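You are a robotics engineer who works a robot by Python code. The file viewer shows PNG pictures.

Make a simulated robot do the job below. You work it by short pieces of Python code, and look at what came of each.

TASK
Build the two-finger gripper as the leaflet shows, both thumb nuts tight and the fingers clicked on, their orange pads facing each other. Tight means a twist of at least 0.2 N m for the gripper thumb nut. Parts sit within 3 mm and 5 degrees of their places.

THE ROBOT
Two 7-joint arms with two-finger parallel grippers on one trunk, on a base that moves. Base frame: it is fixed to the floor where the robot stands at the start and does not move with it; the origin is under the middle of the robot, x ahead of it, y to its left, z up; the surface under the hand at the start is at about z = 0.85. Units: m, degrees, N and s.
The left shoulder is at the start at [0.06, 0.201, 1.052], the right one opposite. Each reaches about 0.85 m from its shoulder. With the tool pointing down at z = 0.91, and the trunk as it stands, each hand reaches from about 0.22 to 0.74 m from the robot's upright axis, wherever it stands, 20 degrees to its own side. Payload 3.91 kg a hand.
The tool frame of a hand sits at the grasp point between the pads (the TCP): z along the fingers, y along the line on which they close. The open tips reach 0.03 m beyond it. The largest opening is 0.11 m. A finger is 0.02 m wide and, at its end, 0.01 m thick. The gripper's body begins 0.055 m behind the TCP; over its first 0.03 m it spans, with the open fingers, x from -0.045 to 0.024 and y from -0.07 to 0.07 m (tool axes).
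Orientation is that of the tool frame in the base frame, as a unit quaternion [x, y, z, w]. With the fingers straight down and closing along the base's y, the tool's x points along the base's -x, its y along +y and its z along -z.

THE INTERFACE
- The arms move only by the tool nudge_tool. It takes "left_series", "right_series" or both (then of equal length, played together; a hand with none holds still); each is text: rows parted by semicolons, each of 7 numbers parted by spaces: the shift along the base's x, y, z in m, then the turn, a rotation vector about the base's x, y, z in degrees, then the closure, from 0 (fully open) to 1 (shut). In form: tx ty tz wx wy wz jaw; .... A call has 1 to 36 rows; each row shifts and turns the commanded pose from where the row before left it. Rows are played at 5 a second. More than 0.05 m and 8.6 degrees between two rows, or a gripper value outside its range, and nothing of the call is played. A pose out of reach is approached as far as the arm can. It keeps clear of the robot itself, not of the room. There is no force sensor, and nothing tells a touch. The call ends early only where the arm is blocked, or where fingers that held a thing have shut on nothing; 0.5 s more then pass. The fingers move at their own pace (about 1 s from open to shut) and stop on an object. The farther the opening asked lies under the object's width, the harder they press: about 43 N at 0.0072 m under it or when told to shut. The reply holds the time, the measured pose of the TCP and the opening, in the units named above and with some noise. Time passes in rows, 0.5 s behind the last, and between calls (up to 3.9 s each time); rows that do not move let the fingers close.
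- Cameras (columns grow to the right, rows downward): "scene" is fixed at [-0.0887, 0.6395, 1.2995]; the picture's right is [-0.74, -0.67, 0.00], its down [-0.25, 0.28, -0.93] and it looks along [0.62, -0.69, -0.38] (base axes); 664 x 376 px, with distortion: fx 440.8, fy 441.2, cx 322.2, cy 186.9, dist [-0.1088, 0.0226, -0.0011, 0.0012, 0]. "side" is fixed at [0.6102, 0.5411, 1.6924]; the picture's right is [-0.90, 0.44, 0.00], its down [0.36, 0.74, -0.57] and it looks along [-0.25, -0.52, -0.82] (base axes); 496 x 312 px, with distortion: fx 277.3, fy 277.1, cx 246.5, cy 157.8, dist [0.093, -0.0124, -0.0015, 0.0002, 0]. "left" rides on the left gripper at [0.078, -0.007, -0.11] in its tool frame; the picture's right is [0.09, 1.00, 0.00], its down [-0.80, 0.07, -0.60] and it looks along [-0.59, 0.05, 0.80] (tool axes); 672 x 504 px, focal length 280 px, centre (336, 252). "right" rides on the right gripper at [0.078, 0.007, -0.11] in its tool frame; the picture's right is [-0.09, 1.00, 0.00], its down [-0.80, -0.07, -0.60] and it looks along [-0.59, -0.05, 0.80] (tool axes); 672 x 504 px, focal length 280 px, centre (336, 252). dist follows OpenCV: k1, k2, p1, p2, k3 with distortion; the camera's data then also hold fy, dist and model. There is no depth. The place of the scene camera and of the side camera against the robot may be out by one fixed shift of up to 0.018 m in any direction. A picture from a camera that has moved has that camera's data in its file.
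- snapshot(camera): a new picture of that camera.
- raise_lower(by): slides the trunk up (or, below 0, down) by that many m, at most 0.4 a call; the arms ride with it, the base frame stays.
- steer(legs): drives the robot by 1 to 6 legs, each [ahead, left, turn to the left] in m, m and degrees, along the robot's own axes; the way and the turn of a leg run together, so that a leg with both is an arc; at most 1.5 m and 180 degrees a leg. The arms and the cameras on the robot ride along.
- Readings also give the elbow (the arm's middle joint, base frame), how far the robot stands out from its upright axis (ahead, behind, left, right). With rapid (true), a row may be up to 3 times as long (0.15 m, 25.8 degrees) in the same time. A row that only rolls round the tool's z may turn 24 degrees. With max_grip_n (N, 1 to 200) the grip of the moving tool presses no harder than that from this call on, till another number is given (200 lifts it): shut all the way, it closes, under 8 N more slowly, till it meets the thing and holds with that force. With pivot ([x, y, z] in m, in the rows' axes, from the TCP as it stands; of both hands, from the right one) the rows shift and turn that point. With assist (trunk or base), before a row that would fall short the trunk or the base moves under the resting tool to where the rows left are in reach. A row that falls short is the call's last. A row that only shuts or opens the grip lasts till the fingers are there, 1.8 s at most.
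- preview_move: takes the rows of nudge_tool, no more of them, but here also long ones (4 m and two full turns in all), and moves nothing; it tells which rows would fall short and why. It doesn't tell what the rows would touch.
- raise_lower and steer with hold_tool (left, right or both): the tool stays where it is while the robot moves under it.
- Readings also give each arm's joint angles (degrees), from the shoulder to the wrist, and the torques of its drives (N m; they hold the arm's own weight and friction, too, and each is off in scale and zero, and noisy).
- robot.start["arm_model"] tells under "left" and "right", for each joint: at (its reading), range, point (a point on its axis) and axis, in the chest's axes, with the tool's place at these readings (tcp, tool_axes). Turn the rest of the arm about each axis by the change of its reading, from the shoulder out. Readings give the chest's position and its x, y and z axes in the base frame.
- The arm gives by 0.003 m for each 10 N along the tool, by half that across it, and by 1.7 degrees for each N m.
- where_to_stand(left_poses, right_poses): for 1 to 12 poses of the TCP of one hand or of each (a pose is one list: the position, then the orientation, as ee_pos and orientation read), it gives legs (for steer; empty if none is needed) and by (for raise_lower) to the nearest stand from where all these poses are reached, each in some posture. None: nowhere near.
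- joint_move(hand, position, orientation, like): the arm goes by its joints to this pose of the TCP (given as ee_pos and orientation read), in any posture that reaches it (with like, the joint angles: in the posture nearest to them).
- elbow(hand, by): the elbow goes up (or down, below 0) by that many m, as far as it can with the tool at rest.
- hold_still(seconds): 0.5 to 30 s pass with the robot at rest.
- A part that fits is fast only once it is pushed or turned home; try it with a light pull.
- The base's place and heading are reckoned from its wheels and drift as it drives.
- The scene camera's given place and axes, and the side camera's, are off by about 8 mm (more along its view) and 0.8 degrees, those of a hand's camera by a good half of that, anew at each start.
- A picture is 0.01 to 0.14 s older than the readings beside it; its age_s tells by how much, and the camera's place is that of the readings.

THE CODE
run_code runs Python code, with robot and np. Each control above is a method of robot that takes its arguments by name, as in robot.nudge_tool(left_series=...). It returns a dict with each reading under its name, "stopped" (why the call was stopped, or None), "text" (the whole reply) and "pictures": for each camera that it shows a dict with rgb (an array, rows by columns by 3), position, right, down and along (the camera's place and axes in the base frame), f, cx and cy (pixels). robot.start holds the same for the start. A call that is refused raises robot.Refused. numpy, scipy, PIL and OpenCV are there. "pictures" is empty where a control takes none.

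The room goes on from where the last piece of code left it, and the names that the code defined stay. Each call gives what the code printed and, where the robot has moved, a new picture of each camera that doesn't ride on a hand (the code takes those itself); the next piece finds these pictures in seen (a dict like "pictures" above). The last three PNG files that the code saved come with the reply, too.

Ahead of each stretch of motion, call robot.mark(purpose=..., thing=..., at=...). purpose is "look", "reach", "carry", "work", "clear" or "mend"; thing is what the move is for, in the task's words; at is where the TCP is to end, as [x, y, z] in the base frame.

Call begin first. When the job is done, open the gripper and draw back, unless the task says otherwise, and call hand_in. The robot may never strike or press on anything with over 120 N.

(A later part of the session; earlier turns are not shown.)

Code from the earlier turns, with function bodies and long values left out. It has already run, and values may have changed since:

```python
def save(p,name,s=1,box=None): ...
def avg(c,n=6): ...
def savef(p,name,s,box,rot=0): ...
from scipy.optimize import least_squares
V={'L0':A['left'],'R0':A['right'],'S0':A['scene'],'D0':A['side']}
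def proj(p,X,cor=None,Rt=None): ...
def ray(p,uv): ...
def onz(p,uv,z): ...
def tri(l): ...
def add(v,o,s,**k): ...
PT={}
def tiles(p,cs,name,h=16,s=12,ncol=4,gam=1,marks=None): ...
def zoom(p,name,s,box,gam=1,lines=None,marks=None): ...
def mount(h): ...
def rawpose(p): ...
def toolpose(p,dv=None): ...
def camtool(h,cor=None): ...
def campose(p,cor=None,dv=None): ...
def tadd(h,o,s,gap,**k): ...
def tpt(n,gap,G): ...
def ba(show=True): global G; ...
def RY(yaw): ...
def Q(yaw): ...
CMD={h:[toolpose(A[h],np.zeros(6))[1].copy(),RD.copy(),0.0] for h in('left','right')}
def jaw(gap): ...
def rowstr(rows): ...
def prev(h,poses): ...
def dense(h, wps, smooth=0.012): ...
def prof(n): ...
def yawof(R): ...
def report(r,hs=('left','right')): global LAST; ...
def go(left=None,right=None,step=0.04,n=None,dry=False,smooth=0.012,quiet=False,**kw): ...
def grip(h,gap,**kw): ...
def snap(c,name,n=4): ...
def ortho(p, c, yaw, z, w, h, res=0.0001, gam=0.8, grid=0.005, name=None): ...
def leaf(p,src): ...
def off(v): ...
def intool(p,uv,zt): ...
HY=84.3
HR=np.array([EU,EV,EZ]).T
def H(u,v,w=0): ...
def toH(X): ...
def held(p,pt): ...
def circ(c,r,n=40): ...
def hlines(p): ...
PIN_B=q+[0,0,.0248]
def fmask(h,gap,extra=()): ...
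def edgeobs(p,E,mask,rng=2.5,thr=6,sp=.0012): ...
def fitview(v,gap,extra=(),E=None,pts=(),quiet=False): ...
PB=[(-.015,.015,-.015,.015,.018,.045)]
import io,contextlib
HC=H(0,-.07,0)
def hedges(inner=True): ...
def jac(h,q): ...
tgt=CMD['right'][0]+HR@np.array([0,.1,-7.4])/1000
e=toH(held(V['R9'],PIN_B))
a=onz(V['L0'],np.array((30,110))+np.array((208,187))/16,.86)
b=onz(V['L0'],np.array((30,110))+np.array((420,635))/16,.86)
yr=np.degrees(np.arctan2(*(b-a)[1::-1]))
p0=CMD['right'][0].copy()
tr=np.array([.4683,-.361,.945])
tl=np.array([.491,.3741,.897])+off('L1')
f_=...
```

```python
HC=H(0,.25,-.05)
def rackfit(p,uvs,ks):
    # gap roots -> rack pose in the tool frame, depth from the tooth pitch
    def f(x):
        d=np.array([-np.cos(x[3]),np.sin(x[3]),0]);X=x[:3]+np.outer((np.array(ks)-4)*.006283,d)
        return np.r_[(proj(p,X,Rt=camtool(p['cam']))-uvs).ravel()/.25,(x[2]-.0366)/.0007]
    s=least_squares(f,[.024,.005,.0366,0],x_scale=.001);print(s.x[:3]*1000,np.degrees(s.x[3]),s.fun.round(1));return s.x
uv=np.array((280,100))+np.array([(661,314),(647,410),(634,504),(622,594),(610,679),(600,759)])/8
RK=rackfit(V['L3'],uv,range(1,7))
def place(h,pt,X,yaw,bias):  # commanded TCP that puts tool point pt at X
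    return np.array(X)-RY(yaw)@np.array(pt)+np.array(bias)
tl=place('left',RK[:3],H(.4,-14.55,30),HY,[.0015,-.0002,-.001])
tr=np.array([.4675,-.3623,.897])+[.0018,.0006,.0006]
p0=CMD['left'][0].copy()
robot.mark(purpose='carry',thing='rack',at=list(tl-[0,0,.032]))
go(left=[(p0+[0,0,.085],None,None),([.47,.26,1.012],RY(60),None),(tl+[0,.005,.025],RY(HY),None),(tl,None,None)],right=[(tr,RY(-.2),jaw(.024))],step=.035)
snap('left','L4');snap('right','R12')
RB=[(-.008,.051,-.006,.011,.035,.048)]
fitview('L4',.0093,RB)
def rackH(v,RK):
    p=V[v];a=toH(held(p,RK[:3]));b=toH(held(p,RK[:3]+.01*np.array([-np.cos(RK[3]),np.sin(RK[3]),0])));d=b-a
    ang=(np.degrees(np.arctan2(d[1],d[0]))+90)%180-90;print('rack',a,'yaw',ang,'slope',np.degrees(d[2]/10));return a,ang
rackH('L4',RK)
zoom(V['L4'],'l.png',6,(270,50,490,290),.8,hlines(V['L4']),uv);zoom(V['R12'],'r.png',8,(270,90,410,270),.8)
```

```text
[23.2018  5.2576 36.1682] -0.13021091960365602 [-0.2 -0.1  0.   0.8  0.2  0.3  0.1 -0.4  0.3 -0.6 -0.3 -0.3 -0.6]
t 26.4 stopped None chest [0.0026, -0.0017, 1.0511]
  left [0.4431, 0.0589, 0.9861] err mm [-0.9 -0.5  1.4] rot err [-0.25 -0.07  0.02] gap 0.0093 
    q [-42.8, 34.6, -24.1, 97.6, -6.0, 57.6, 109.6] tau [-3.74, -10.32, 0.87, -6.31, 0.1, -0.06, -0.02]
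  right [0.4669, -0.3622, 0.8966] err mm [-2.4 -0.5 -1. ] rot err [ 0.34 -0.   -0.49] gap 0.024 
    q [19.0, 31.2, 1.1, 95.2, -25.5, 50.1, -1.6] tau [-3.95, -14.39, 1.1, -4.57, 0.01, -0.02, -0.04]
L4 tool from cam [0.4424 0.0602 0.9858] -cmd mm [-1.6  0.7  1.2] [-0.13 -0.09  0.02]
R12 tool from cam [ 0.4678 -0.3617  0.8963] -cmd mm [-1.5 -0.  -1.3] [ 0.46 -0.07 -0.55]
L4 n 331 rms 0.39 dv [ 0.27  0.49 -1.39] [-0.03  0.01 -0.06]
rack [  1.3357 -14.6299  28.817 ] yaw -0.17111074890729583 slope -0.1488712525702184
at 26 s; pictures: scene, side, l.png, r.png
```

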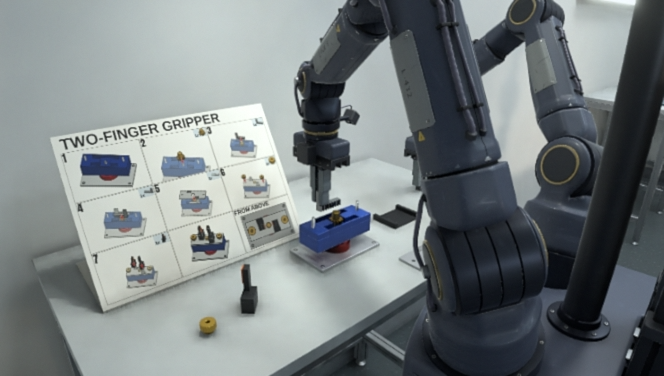

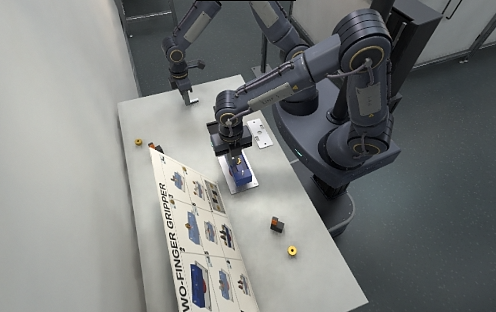

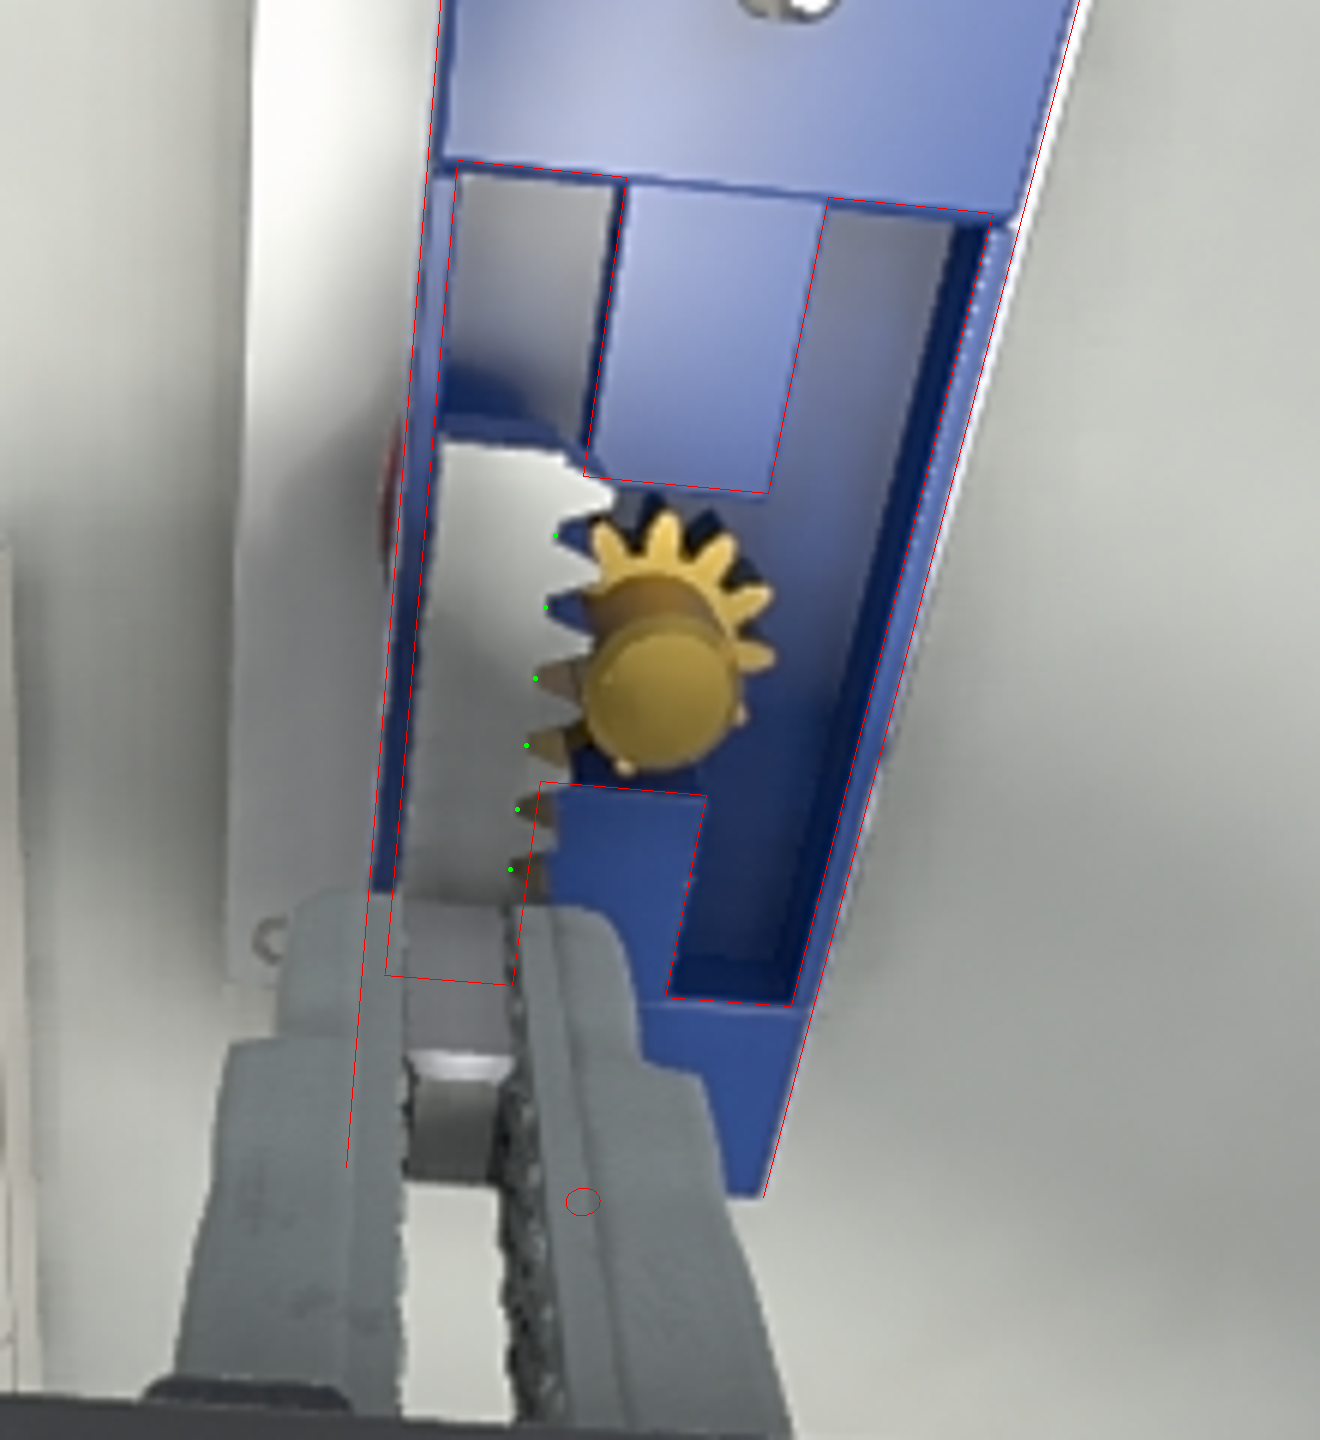

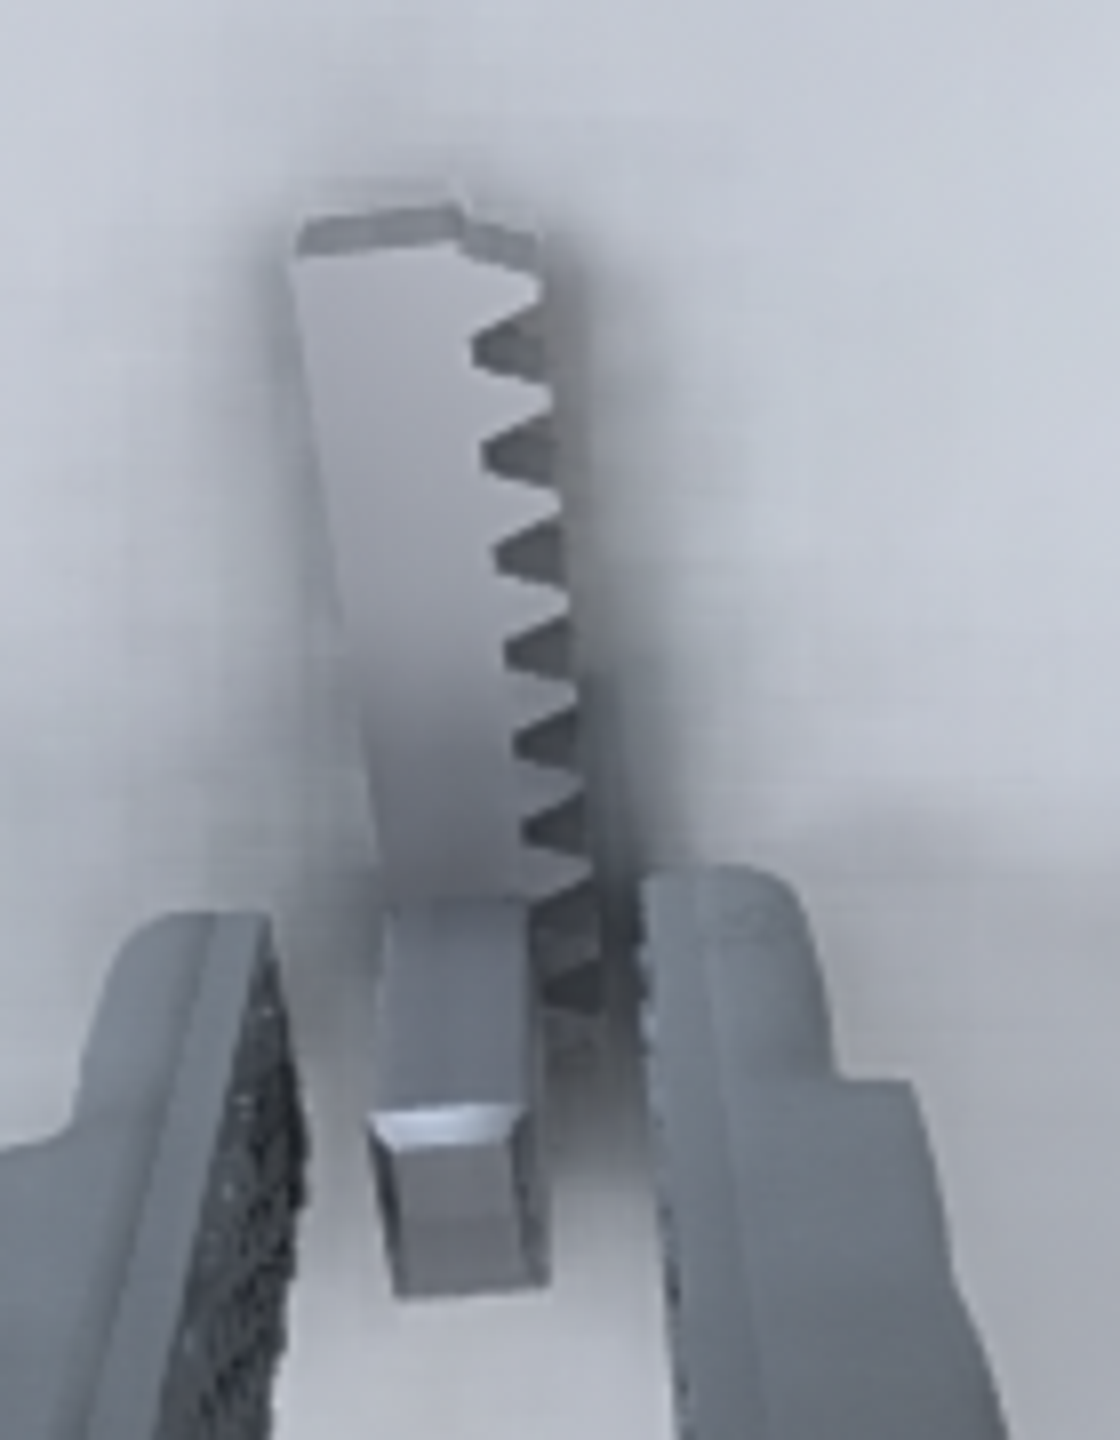

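```python
def hedges(inner=True,ends=False):
    E=[]
    for s in(1,-1):
        if inner:
            E+=[((-42,25*s,0),(42,25*s,0)),((16.2*s,-9.45,0),(16.2*s,9.45,0))]
            for t in(1,-1):
                E+=[((16.2*t,9.45*s,0),(42.2*t,9.45*s,0))]
                if ends: E+=[((42.2*t,9.45*s,0),(42.2*t,25*s,0))]
        E+=[((-70.9,27.75*s,0),(70.9,27.75*s,0))]
    return [np.array([H(*a),H(*b)]) for a,b in E]
fitview('L4',.0093,RB);e,ang=rackH('L4',RK)
tl=CMD['left'][0]+HR@(np.array([.4,-14.7,12.5])-e)/1000
go(left=[(tl,None,None)],step=.008)
snap('left','L5');fitview('L5',.0093,RB);e,ang=rackH('L5',RK)
zoom(V['L5'],'l.png',6,(270,20,490,260),.8,hlines(V['L5']),list(uv)+[proj(V['L5'],PT[n]) for n in('s00','s01','s10','b00','b10')])
ortho(V['L5'],HC,HY,HC[2]-.0017,.08,.06,res=.00005,name='r.png')
```

```text
L4 n 299 rms 0.37 dv [ 0.33  0.02 -1.  ] [-0.01 -0.   -0.1 ]
rack [  0.8892 -14.7335  29.2074] yaw -0.21099406755357109 slope -0.13164464135524748
t 28.4 stopped None chest [0.0026, -0.0018, 1.0511]
  left [0.4421, 0.0586, 0.9695] err mm [-1.9 -0.3  1.5] rot err [ 0.17  0.15 -0.14] gap 0.0093 
    q [-42.2, 36.4, -23.9, 98.4, -5.8, 55.4, 109.5] tau [-3.78, -10.59, 0.35, -6.02, 0.03, 0.03, -0.01]
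L5 tool from cam [0.4434 0.059  0.9685] -cmd mm [-0.6  0.1  0.6] [0.24 0.1  0.06]
L5 n 282 rms 0.4 dv [-0.73 -0.32  0.39] [-0.02  0.   -0.18]
rack [ -0.3322 -14.6326  13.1705] yaw -0.25674337886229637 slope 0.20474734445866685
at 28 s; pictures: scene, side, l.png, r.png
```

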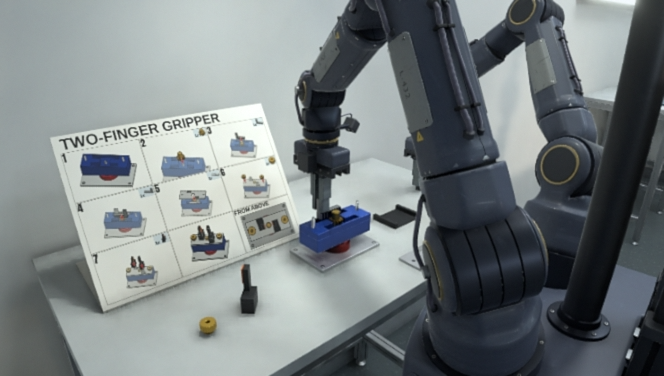

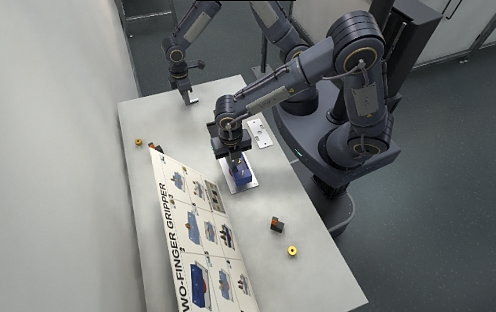

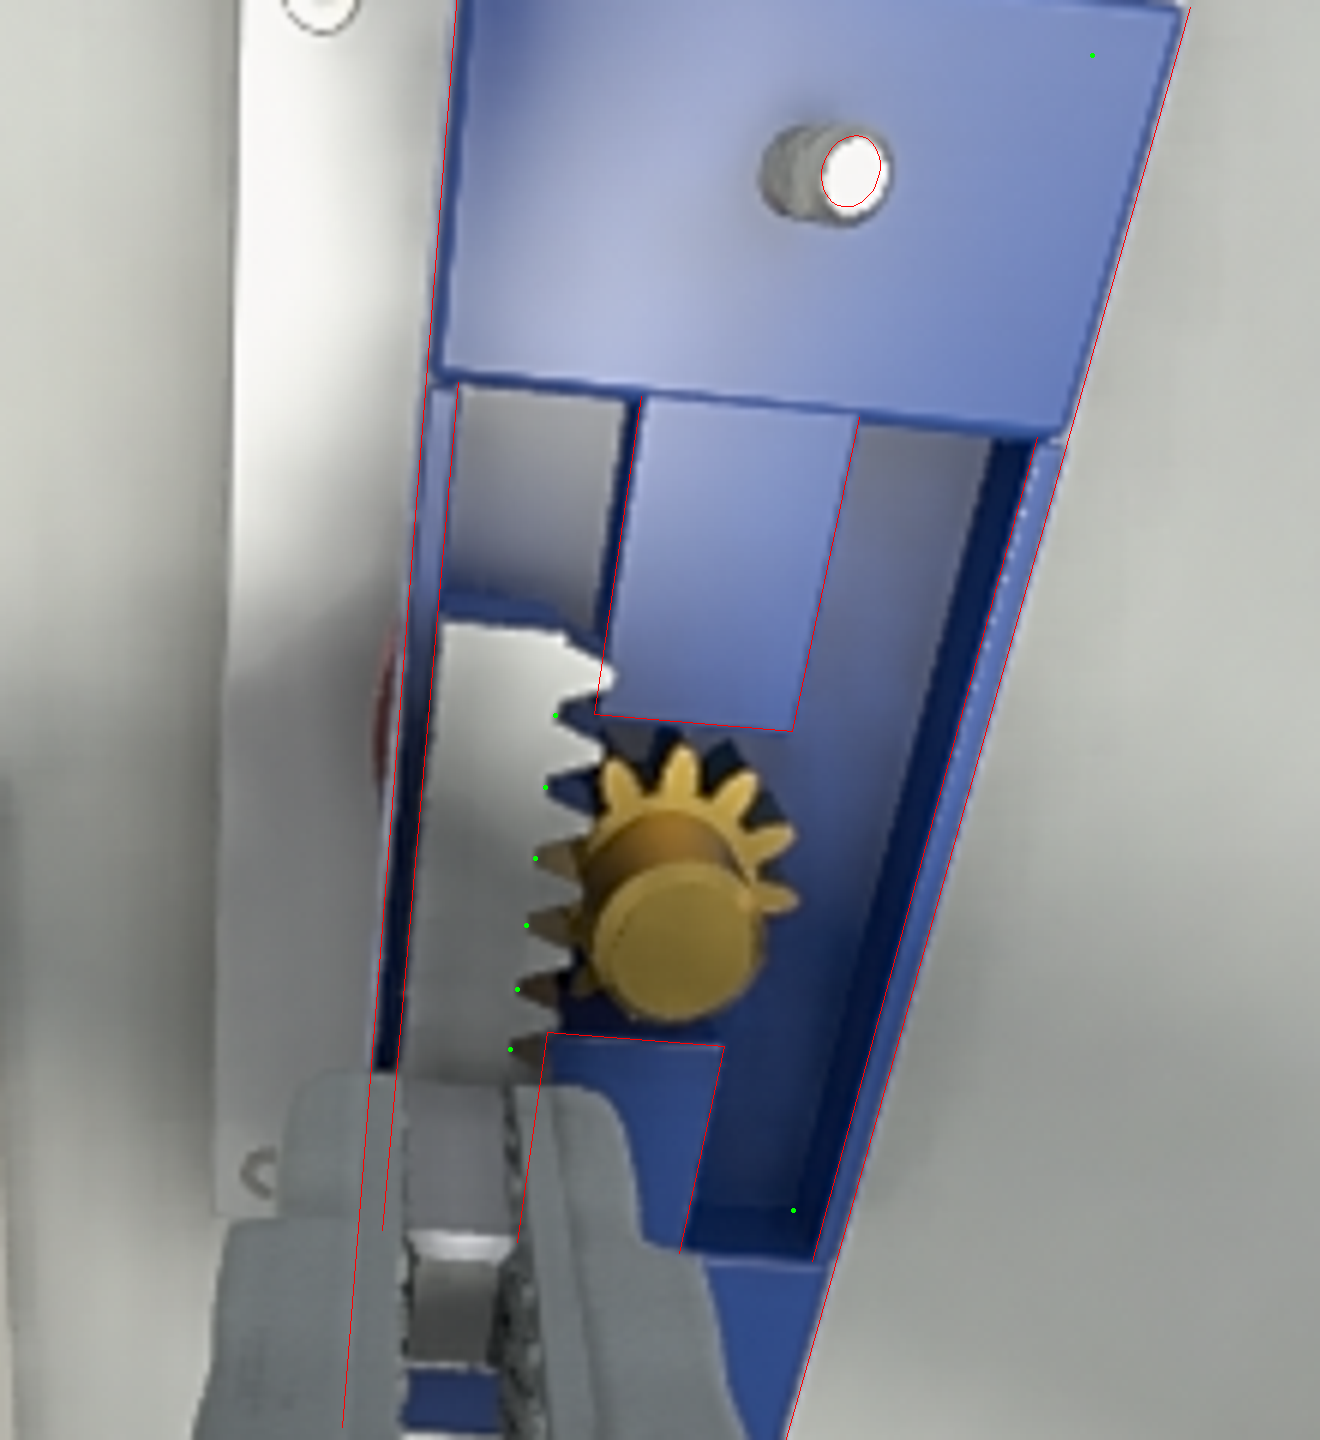

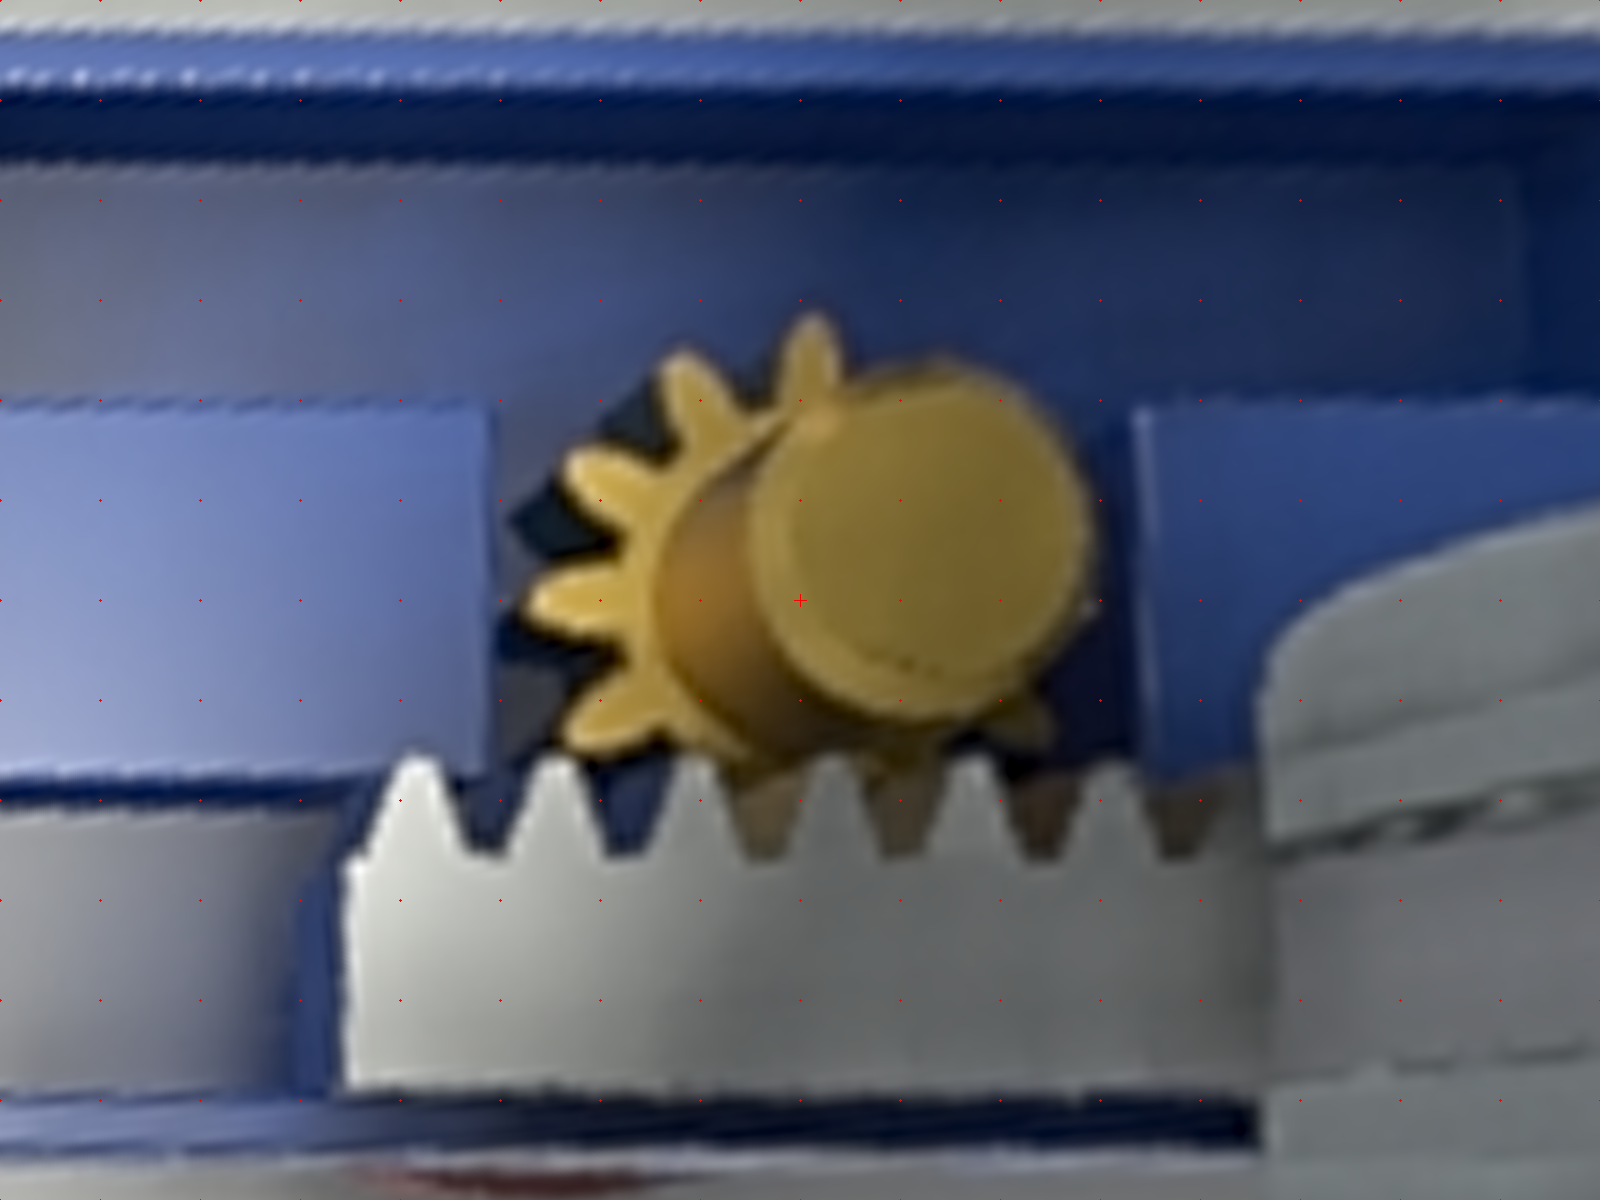

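```python
tl=CMD['left'][0]+HR@(np.array([.45,-14.5,9.6])-e)/1000
go(left=[(tl,RY(HY+.2),None)],n=2)
snap('left','L6');fitview('L6',.0093,RB);e,ang=rackH('L6',RK)
zoom(V['L6'],'l.png',8,(300,100,420,260),.8,None,list(uv))
```

```text
t 29.4 stopped None chest [0.0026, -0.0018, 1.0511]
  left [0.4424, 0.0589, 0.9666] err mm [-1.5 -0.8  2.2] rot err [-0.08 -0.08 -0.25] gap 0.0093 
    q [-42.0, 36.7, -23.9, 98.9, -5.7, 54.5, 109.3] tau [-4.02, -10.13, 0.79, -6.51, 0.14, -0.02, 0.02]
L6 tool from cam [0.4414 0.0584 0.965 ] -cmd mm [-2.5 -1.3  0.6] [ 0.13  0.1  -0.3 ]
L6 n 289 rms 0.38 dv [ 1.1   0.74 -0.12] [-0.01 -0.01 -0.06]
rack [  0.0592 -14.4067   9.157 ] yaw -0.29297645546863293 slope 0.11529889564124235
at 29 s; pictures: scene, side, l.png
```

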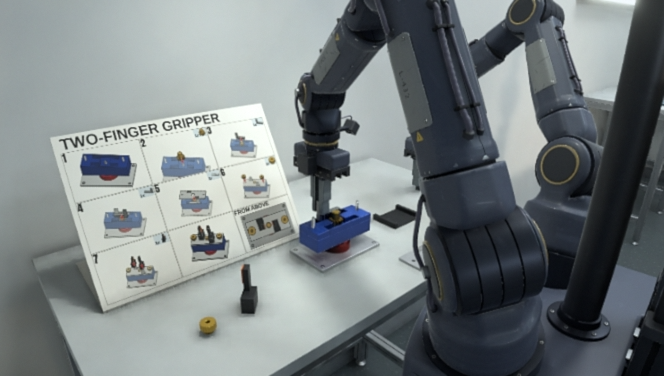

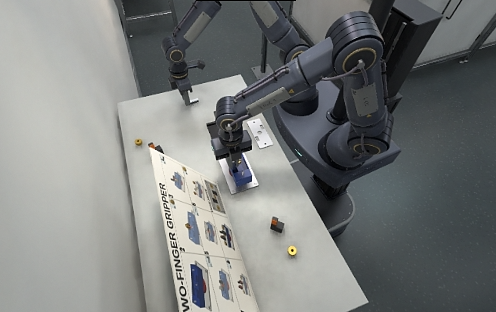

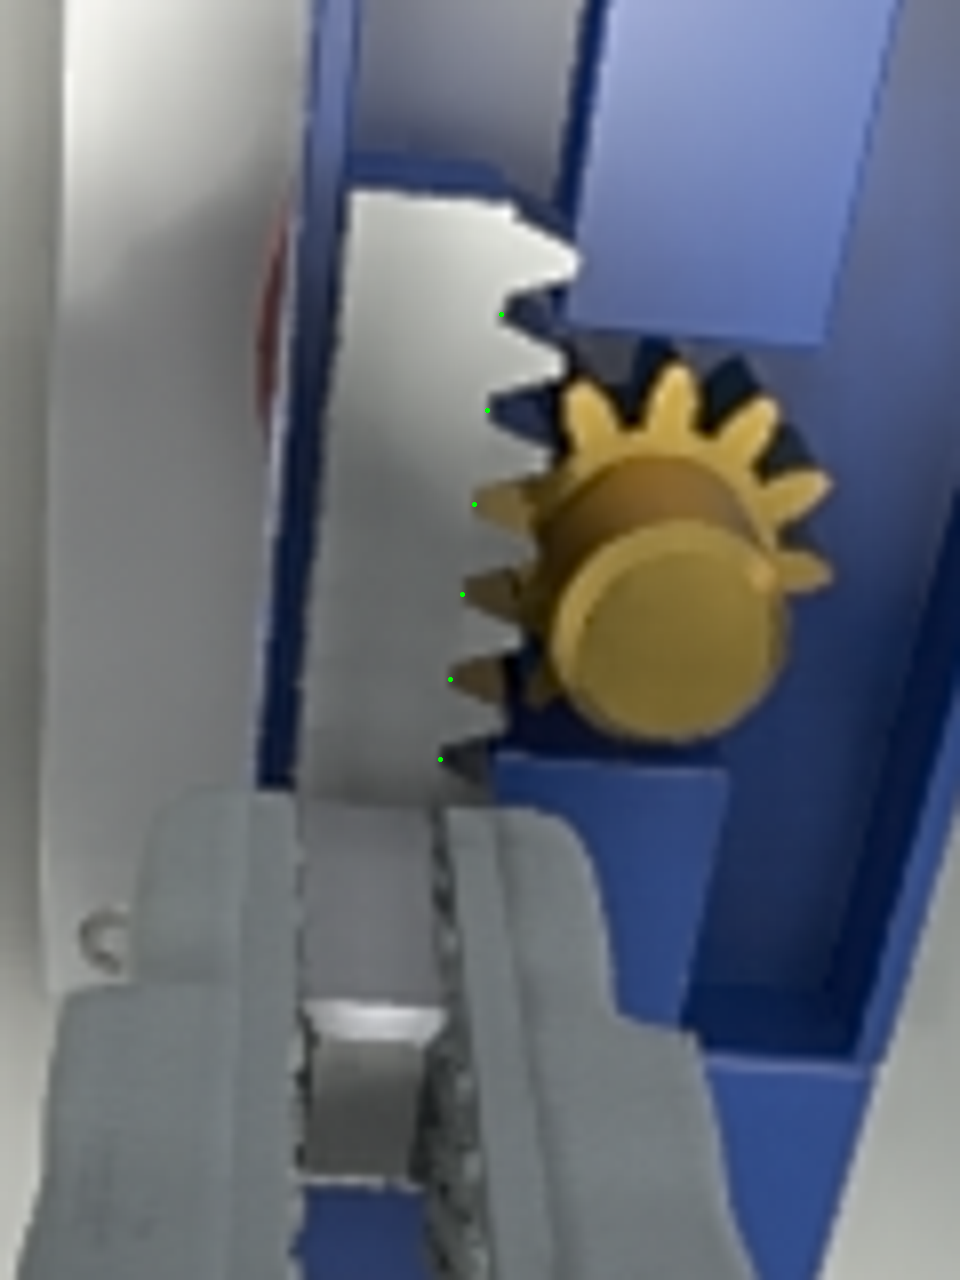

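```python
tl=CMD['left'][0]+HR@(np.array([.45,-14.6,6.2])-e)/1000
go(left=[(tl,RY(HY+.3),None)],n=2)
snap('left','L7');fitview('L7',.0093,RB);e,ang=rackH('L7',RK)
zoom(V['L7'],'l.png',8,(300,100,420,260),.8,None,list(uv))
```

```text
t 30.0 stopped None chest [0.0024, -0.0017, 1.0511]
  left [0.4428, 0.0578, 0.9625] err mm [-1.3 -2.3  1.1] rot err [-0.08  0.08 -0.11] gap 0.0093 
    q [-41.8, 36.8, -23.8, 99.0, -5.5, 54.1, 109.3] tau [-3.37, -11.06, 0.57, -6.98, 0.13, -0.31, 0.0]
L7 tool from cam [0.4426 0.0596 0.9617] -cmd mm [-1.5 -0.5  0.3] [-0.04 -0.03 -0.17]
L7 n 275 rms 0.4 dv [-0.18 -0.34  1.23] [-0.03  0.01 -0.08]
rack [  0.0029 -14.5197   7.3291] yaw -0.07620039600777773 slope -0.06594061636495654
at 30 s; pictures: scene, side, l.png
```

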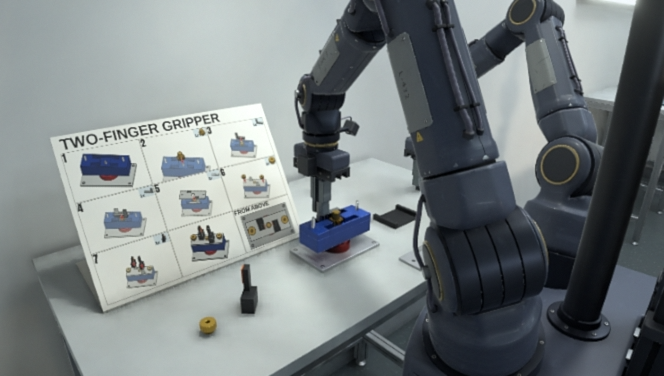

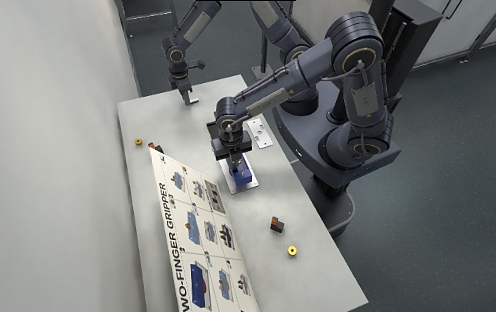

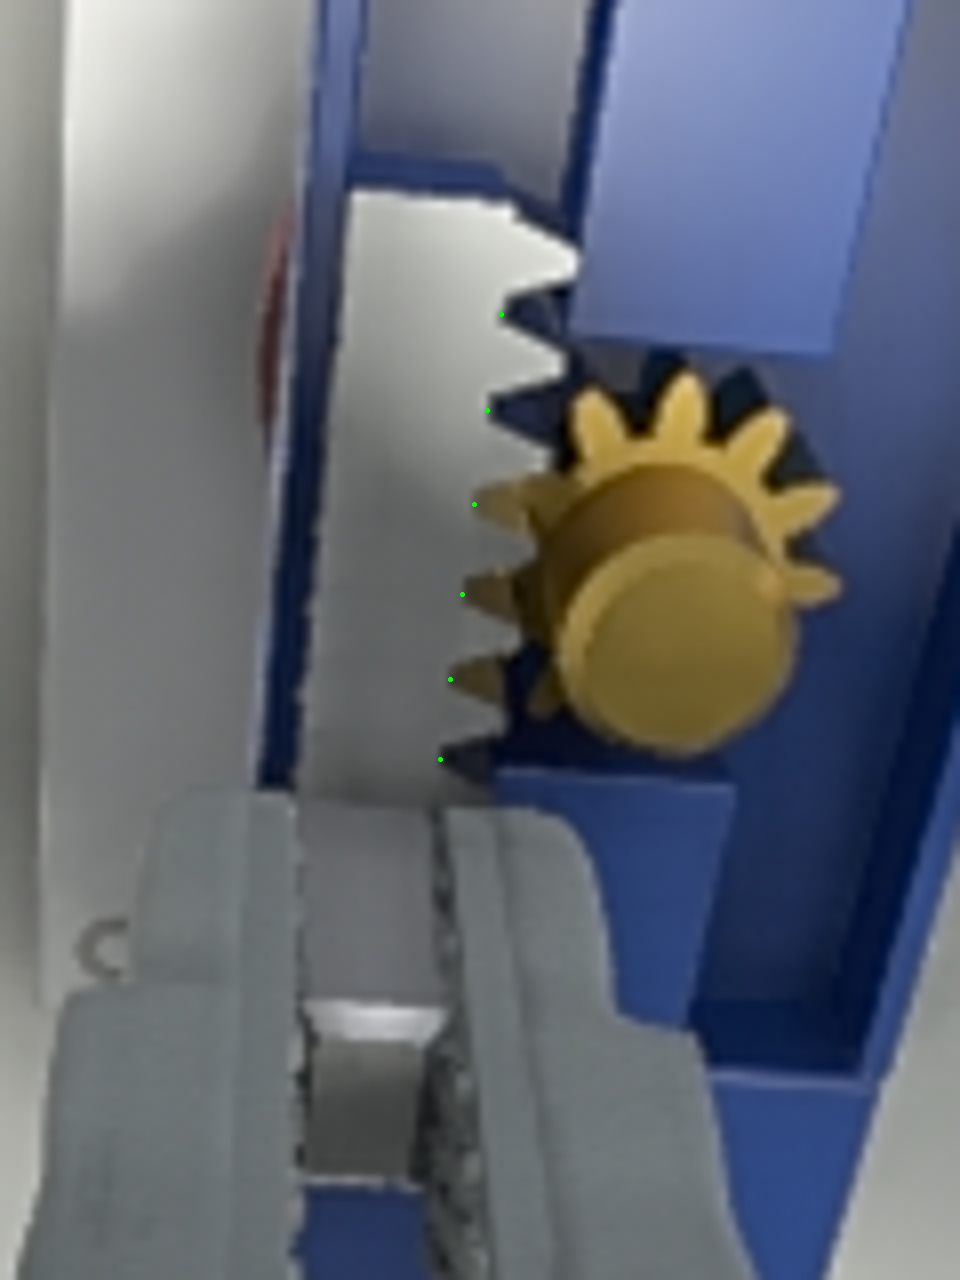

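```python
tl=CMD['left'][0]+HR@np.array([.1,0,-2.5])/1000
go(left=[(tl,None,None)],n=2)
snap('left','L8');fitview('L8',.0093,RB);e,ang=rackH('L8',RK)
zoom(V['L8'],'l.png',8,(300,100,420,260),.8,None,list(uv))
```

```text
t 30.8 stopped None chest [0.0025, -0.0018, 1.0511]
  left [0.4424, 0.0607, 0.9611] err mm [-1.7  0.5  2.2] rot err [-0.08  0.08 -0.11] gap 0.0093 
    q [-41.6, 37.0, -23.9, 99.3, -5.5, 53.6, 109.2] tau [-3.58, -10.27, 0.94, -6.71, 0.14, -0.21, 0.0]
L8 tool from cam [0.4435 0.0593 0.9606] -cmd mm [-0.6 -0.9  1.7] [-0.    0.01 -0.15]
L8 n 273 rms 0.4 dv [-0.94  0.5  -0.27] [-0.01  0.   -0.12]
rack [  0.5653 -14.5796   4.6706] yaw -0.10378077361164628 slope -0.016729394086389793
at 31 s; pictures: scene, side, l.png
```

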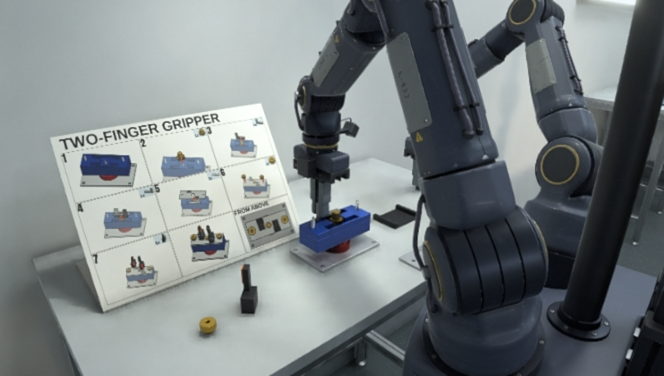

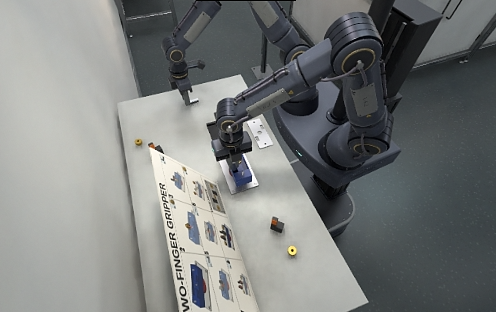

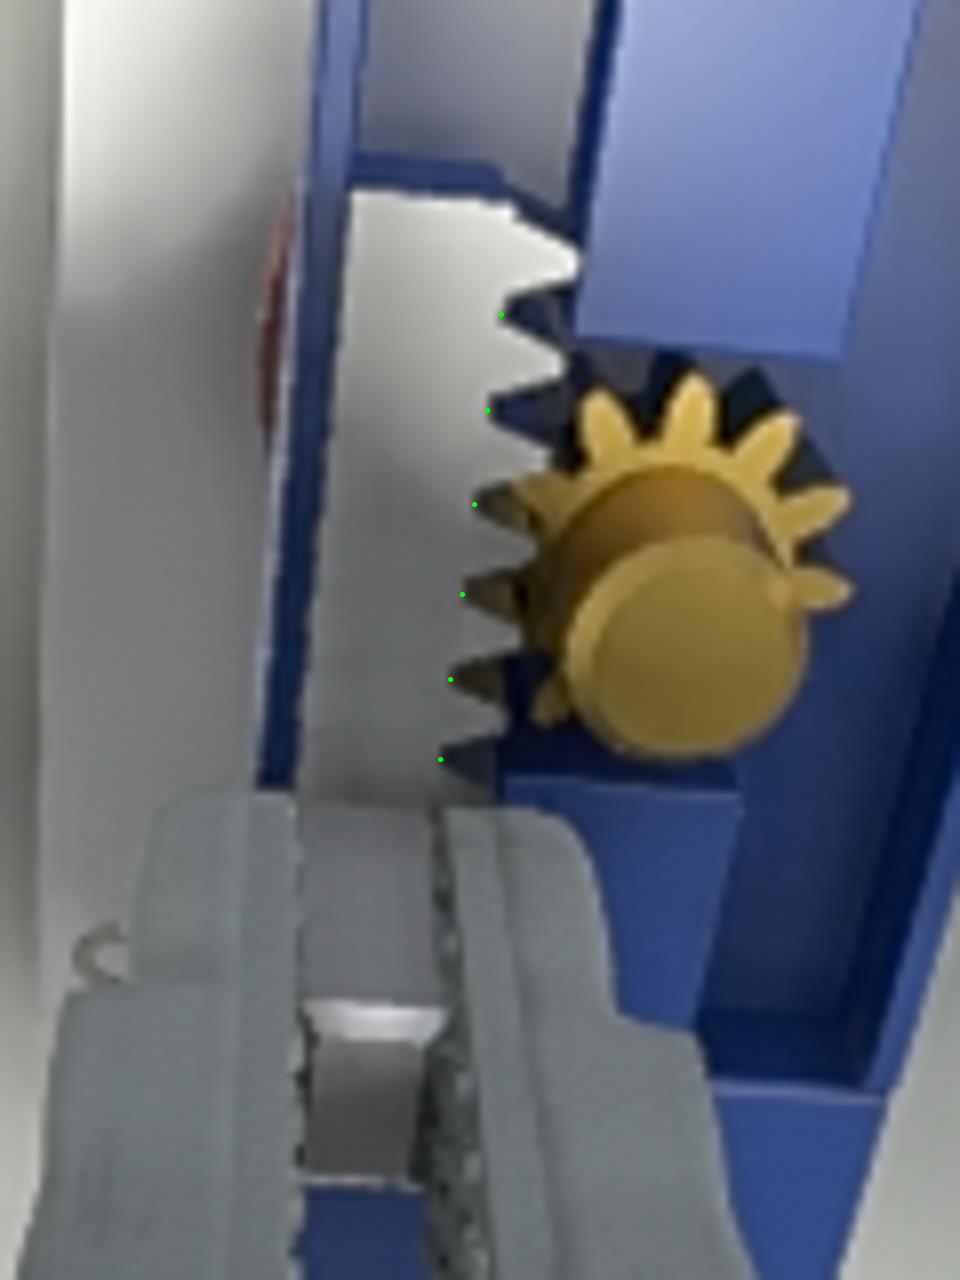

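```python
tl=CMD['left'][0]+HR@np.array([-.1,0,-7.2])/1000
go(left=[(tl,None,None)],n=3)
snap('left','L9');fitview('L9',.0093,RB);e,ang=rackH('L9',RK)
zoom(V['L9'],'l.png',8,(300,100,420,260),.8,None,list(uv))
```

```text
t 31.7 stopped None chest [0.0025, -0.0018, 1.0512]
  left [0.4423, 0.0587, 0.9544] err mm [-1.8 -1.4  2.7] rot err [-0.08  0.08 -0.11] gap 0.0093 
    q [-41.4, 37.7, -23.8, 99.6, -5.4, 52.5, 109.2] tau [-3.24, -9.94, 0.48, -5.84, 0.12, -0.38, -0.04]
L9 tool from cam [0.4429 0.0593 0.9534] -cmd mm [-1.3 -0.8  1.7] [ 0.04  0.07 -0.19]
L9 n 261 rms 0.38 dv [-0.28 -0.05  0.53] [-0.02  0.   -0.08]
rack [  0.0017 -14.591   -1.6874] yaw -0.10273849382093658 slope 0.006613752614136328
at 32 s; pictures: scene, side, l.png
```

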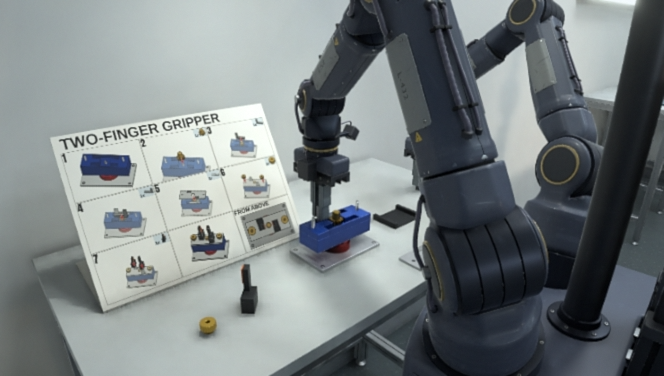

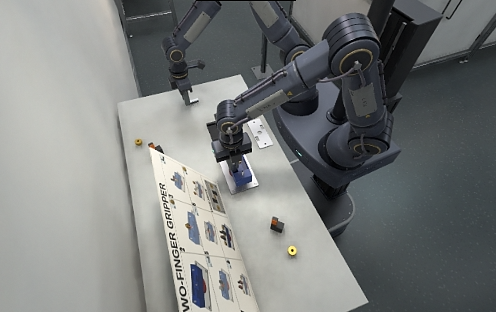

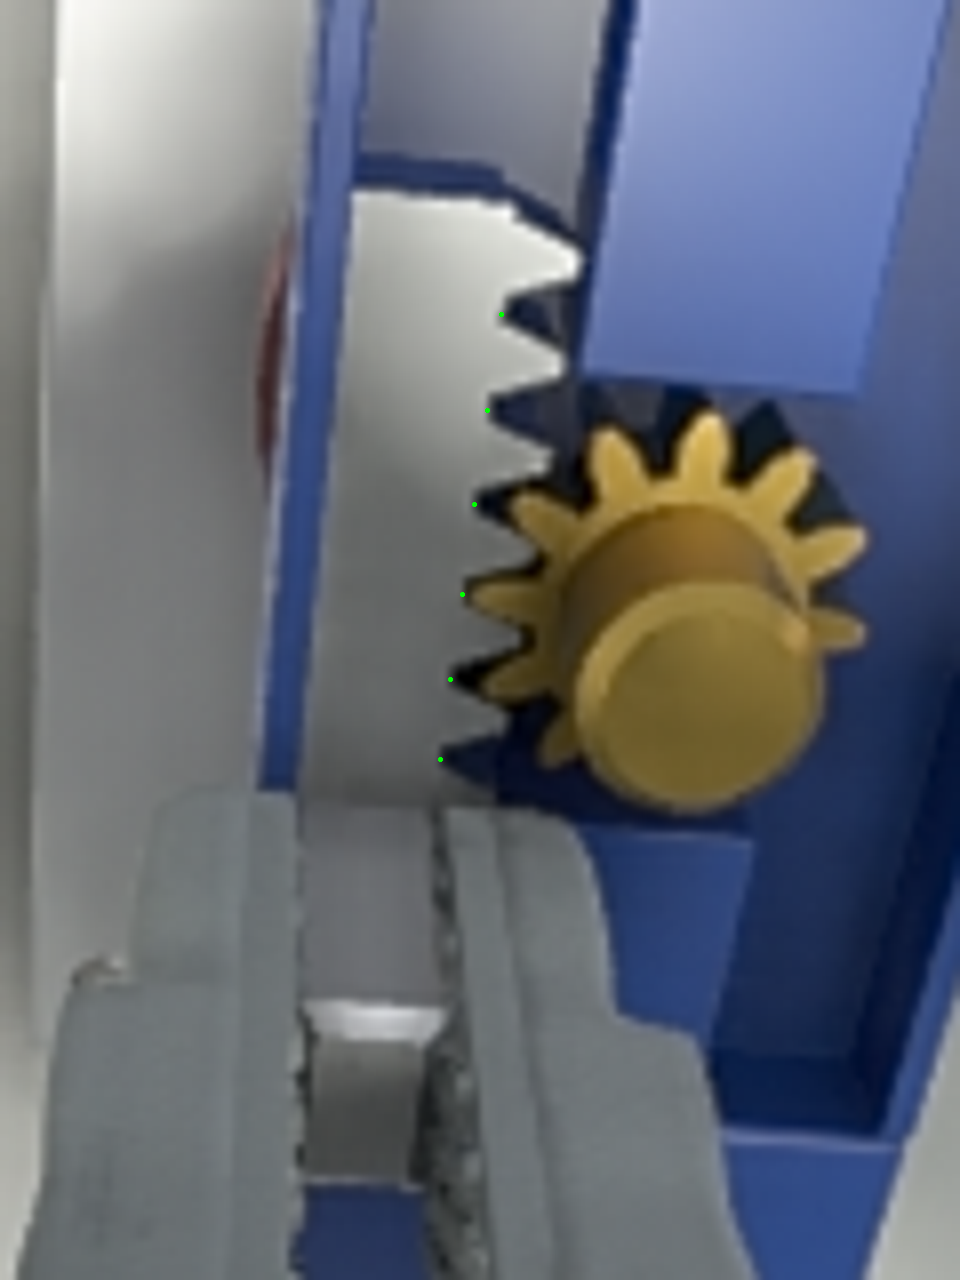

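```python
p0=CMD['left'][0].copy()
robot.mark(purpose='clear',thing='rack',at=list(p0+[0,0,.05]))
grip('left',.019)
go(left=[(p0+[0,0,.05],None,jaw(.022))],step=.02)
snap('left','L10');fitview('L10',.022)
ortho(V['L10'],HC,HY,HC[2]-.0017,.08,.06,res=.00005,name='l.png')
robot.mark(purpose='reach',thing='rack',at=list(CMD['right'][0]))
grip('right',0,max_grip_n=35)
snap('right','R13');zoom(V['R13'],'r.png',8,(270,90,410,270),.8)
```

```text
t 32.5 stopped None chest [0.0026, -0.0018, 1.0511]
  left [0.4421, 0.0596, 0.9553] err mm [-2.  -0.5  3.6] rot err [-0.08  0.08 -0.11] gap 0.0191 
    q [-41.3, 37.7, -23.8, 99.7, -5.4, 52.5, 109.1] tau [-3.87, -10.2, 0.6, -5.55, 0.09, -0.1, 0.02]
t 34.0 stopped None chest [0.0025, -0.0018, 1.0512]
  left [0.4428, 0.0605, 1.0027] err mm [-1.3  0.4  1. ] rot err [-0.08  0.08 -0.11] gap 0.0224 
    q [-43.7, 33.4, -24.4, 95.9, -6.1, 60.9, 109.8] tau [-3.51, -9.22, 0.65, -6.03, 0.11, -0.08, 0.01]
L10 tool from cam [0.4423 0.0608 1.0032] -cmd mm [-1.8  0.7  1.5] [ 0.11  0.15 -0.11]
L10 n 427 rms 0.42 dv [ 0.71 -1.23 -0.46] [-0.   -0.   -0.32]
t 34.9 stopped None chest [0.0025, -0.0018, 1.0511]
  right [0.4676, -0.3618, 0.8983] err mm [-1.7 -0.1  0.7] rot err [-0.   -0.23 -0.03] gap 0.0093 
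    q [18.9, 31.2, 1.1, 95.3, -25.8, 49.9, -1.7] tau [-3.94, -13.87, 1.19, -4.91, 0.03, -0.06, -0.05]
R13 tool from cam [ 0.469  -0.3615  0.8975] -cmd mm [-0.3  0.2 -0.1] [ 0.15 -0.22 -0.01]
at 35 s; pictures: scene, side, l.png, r.png
```

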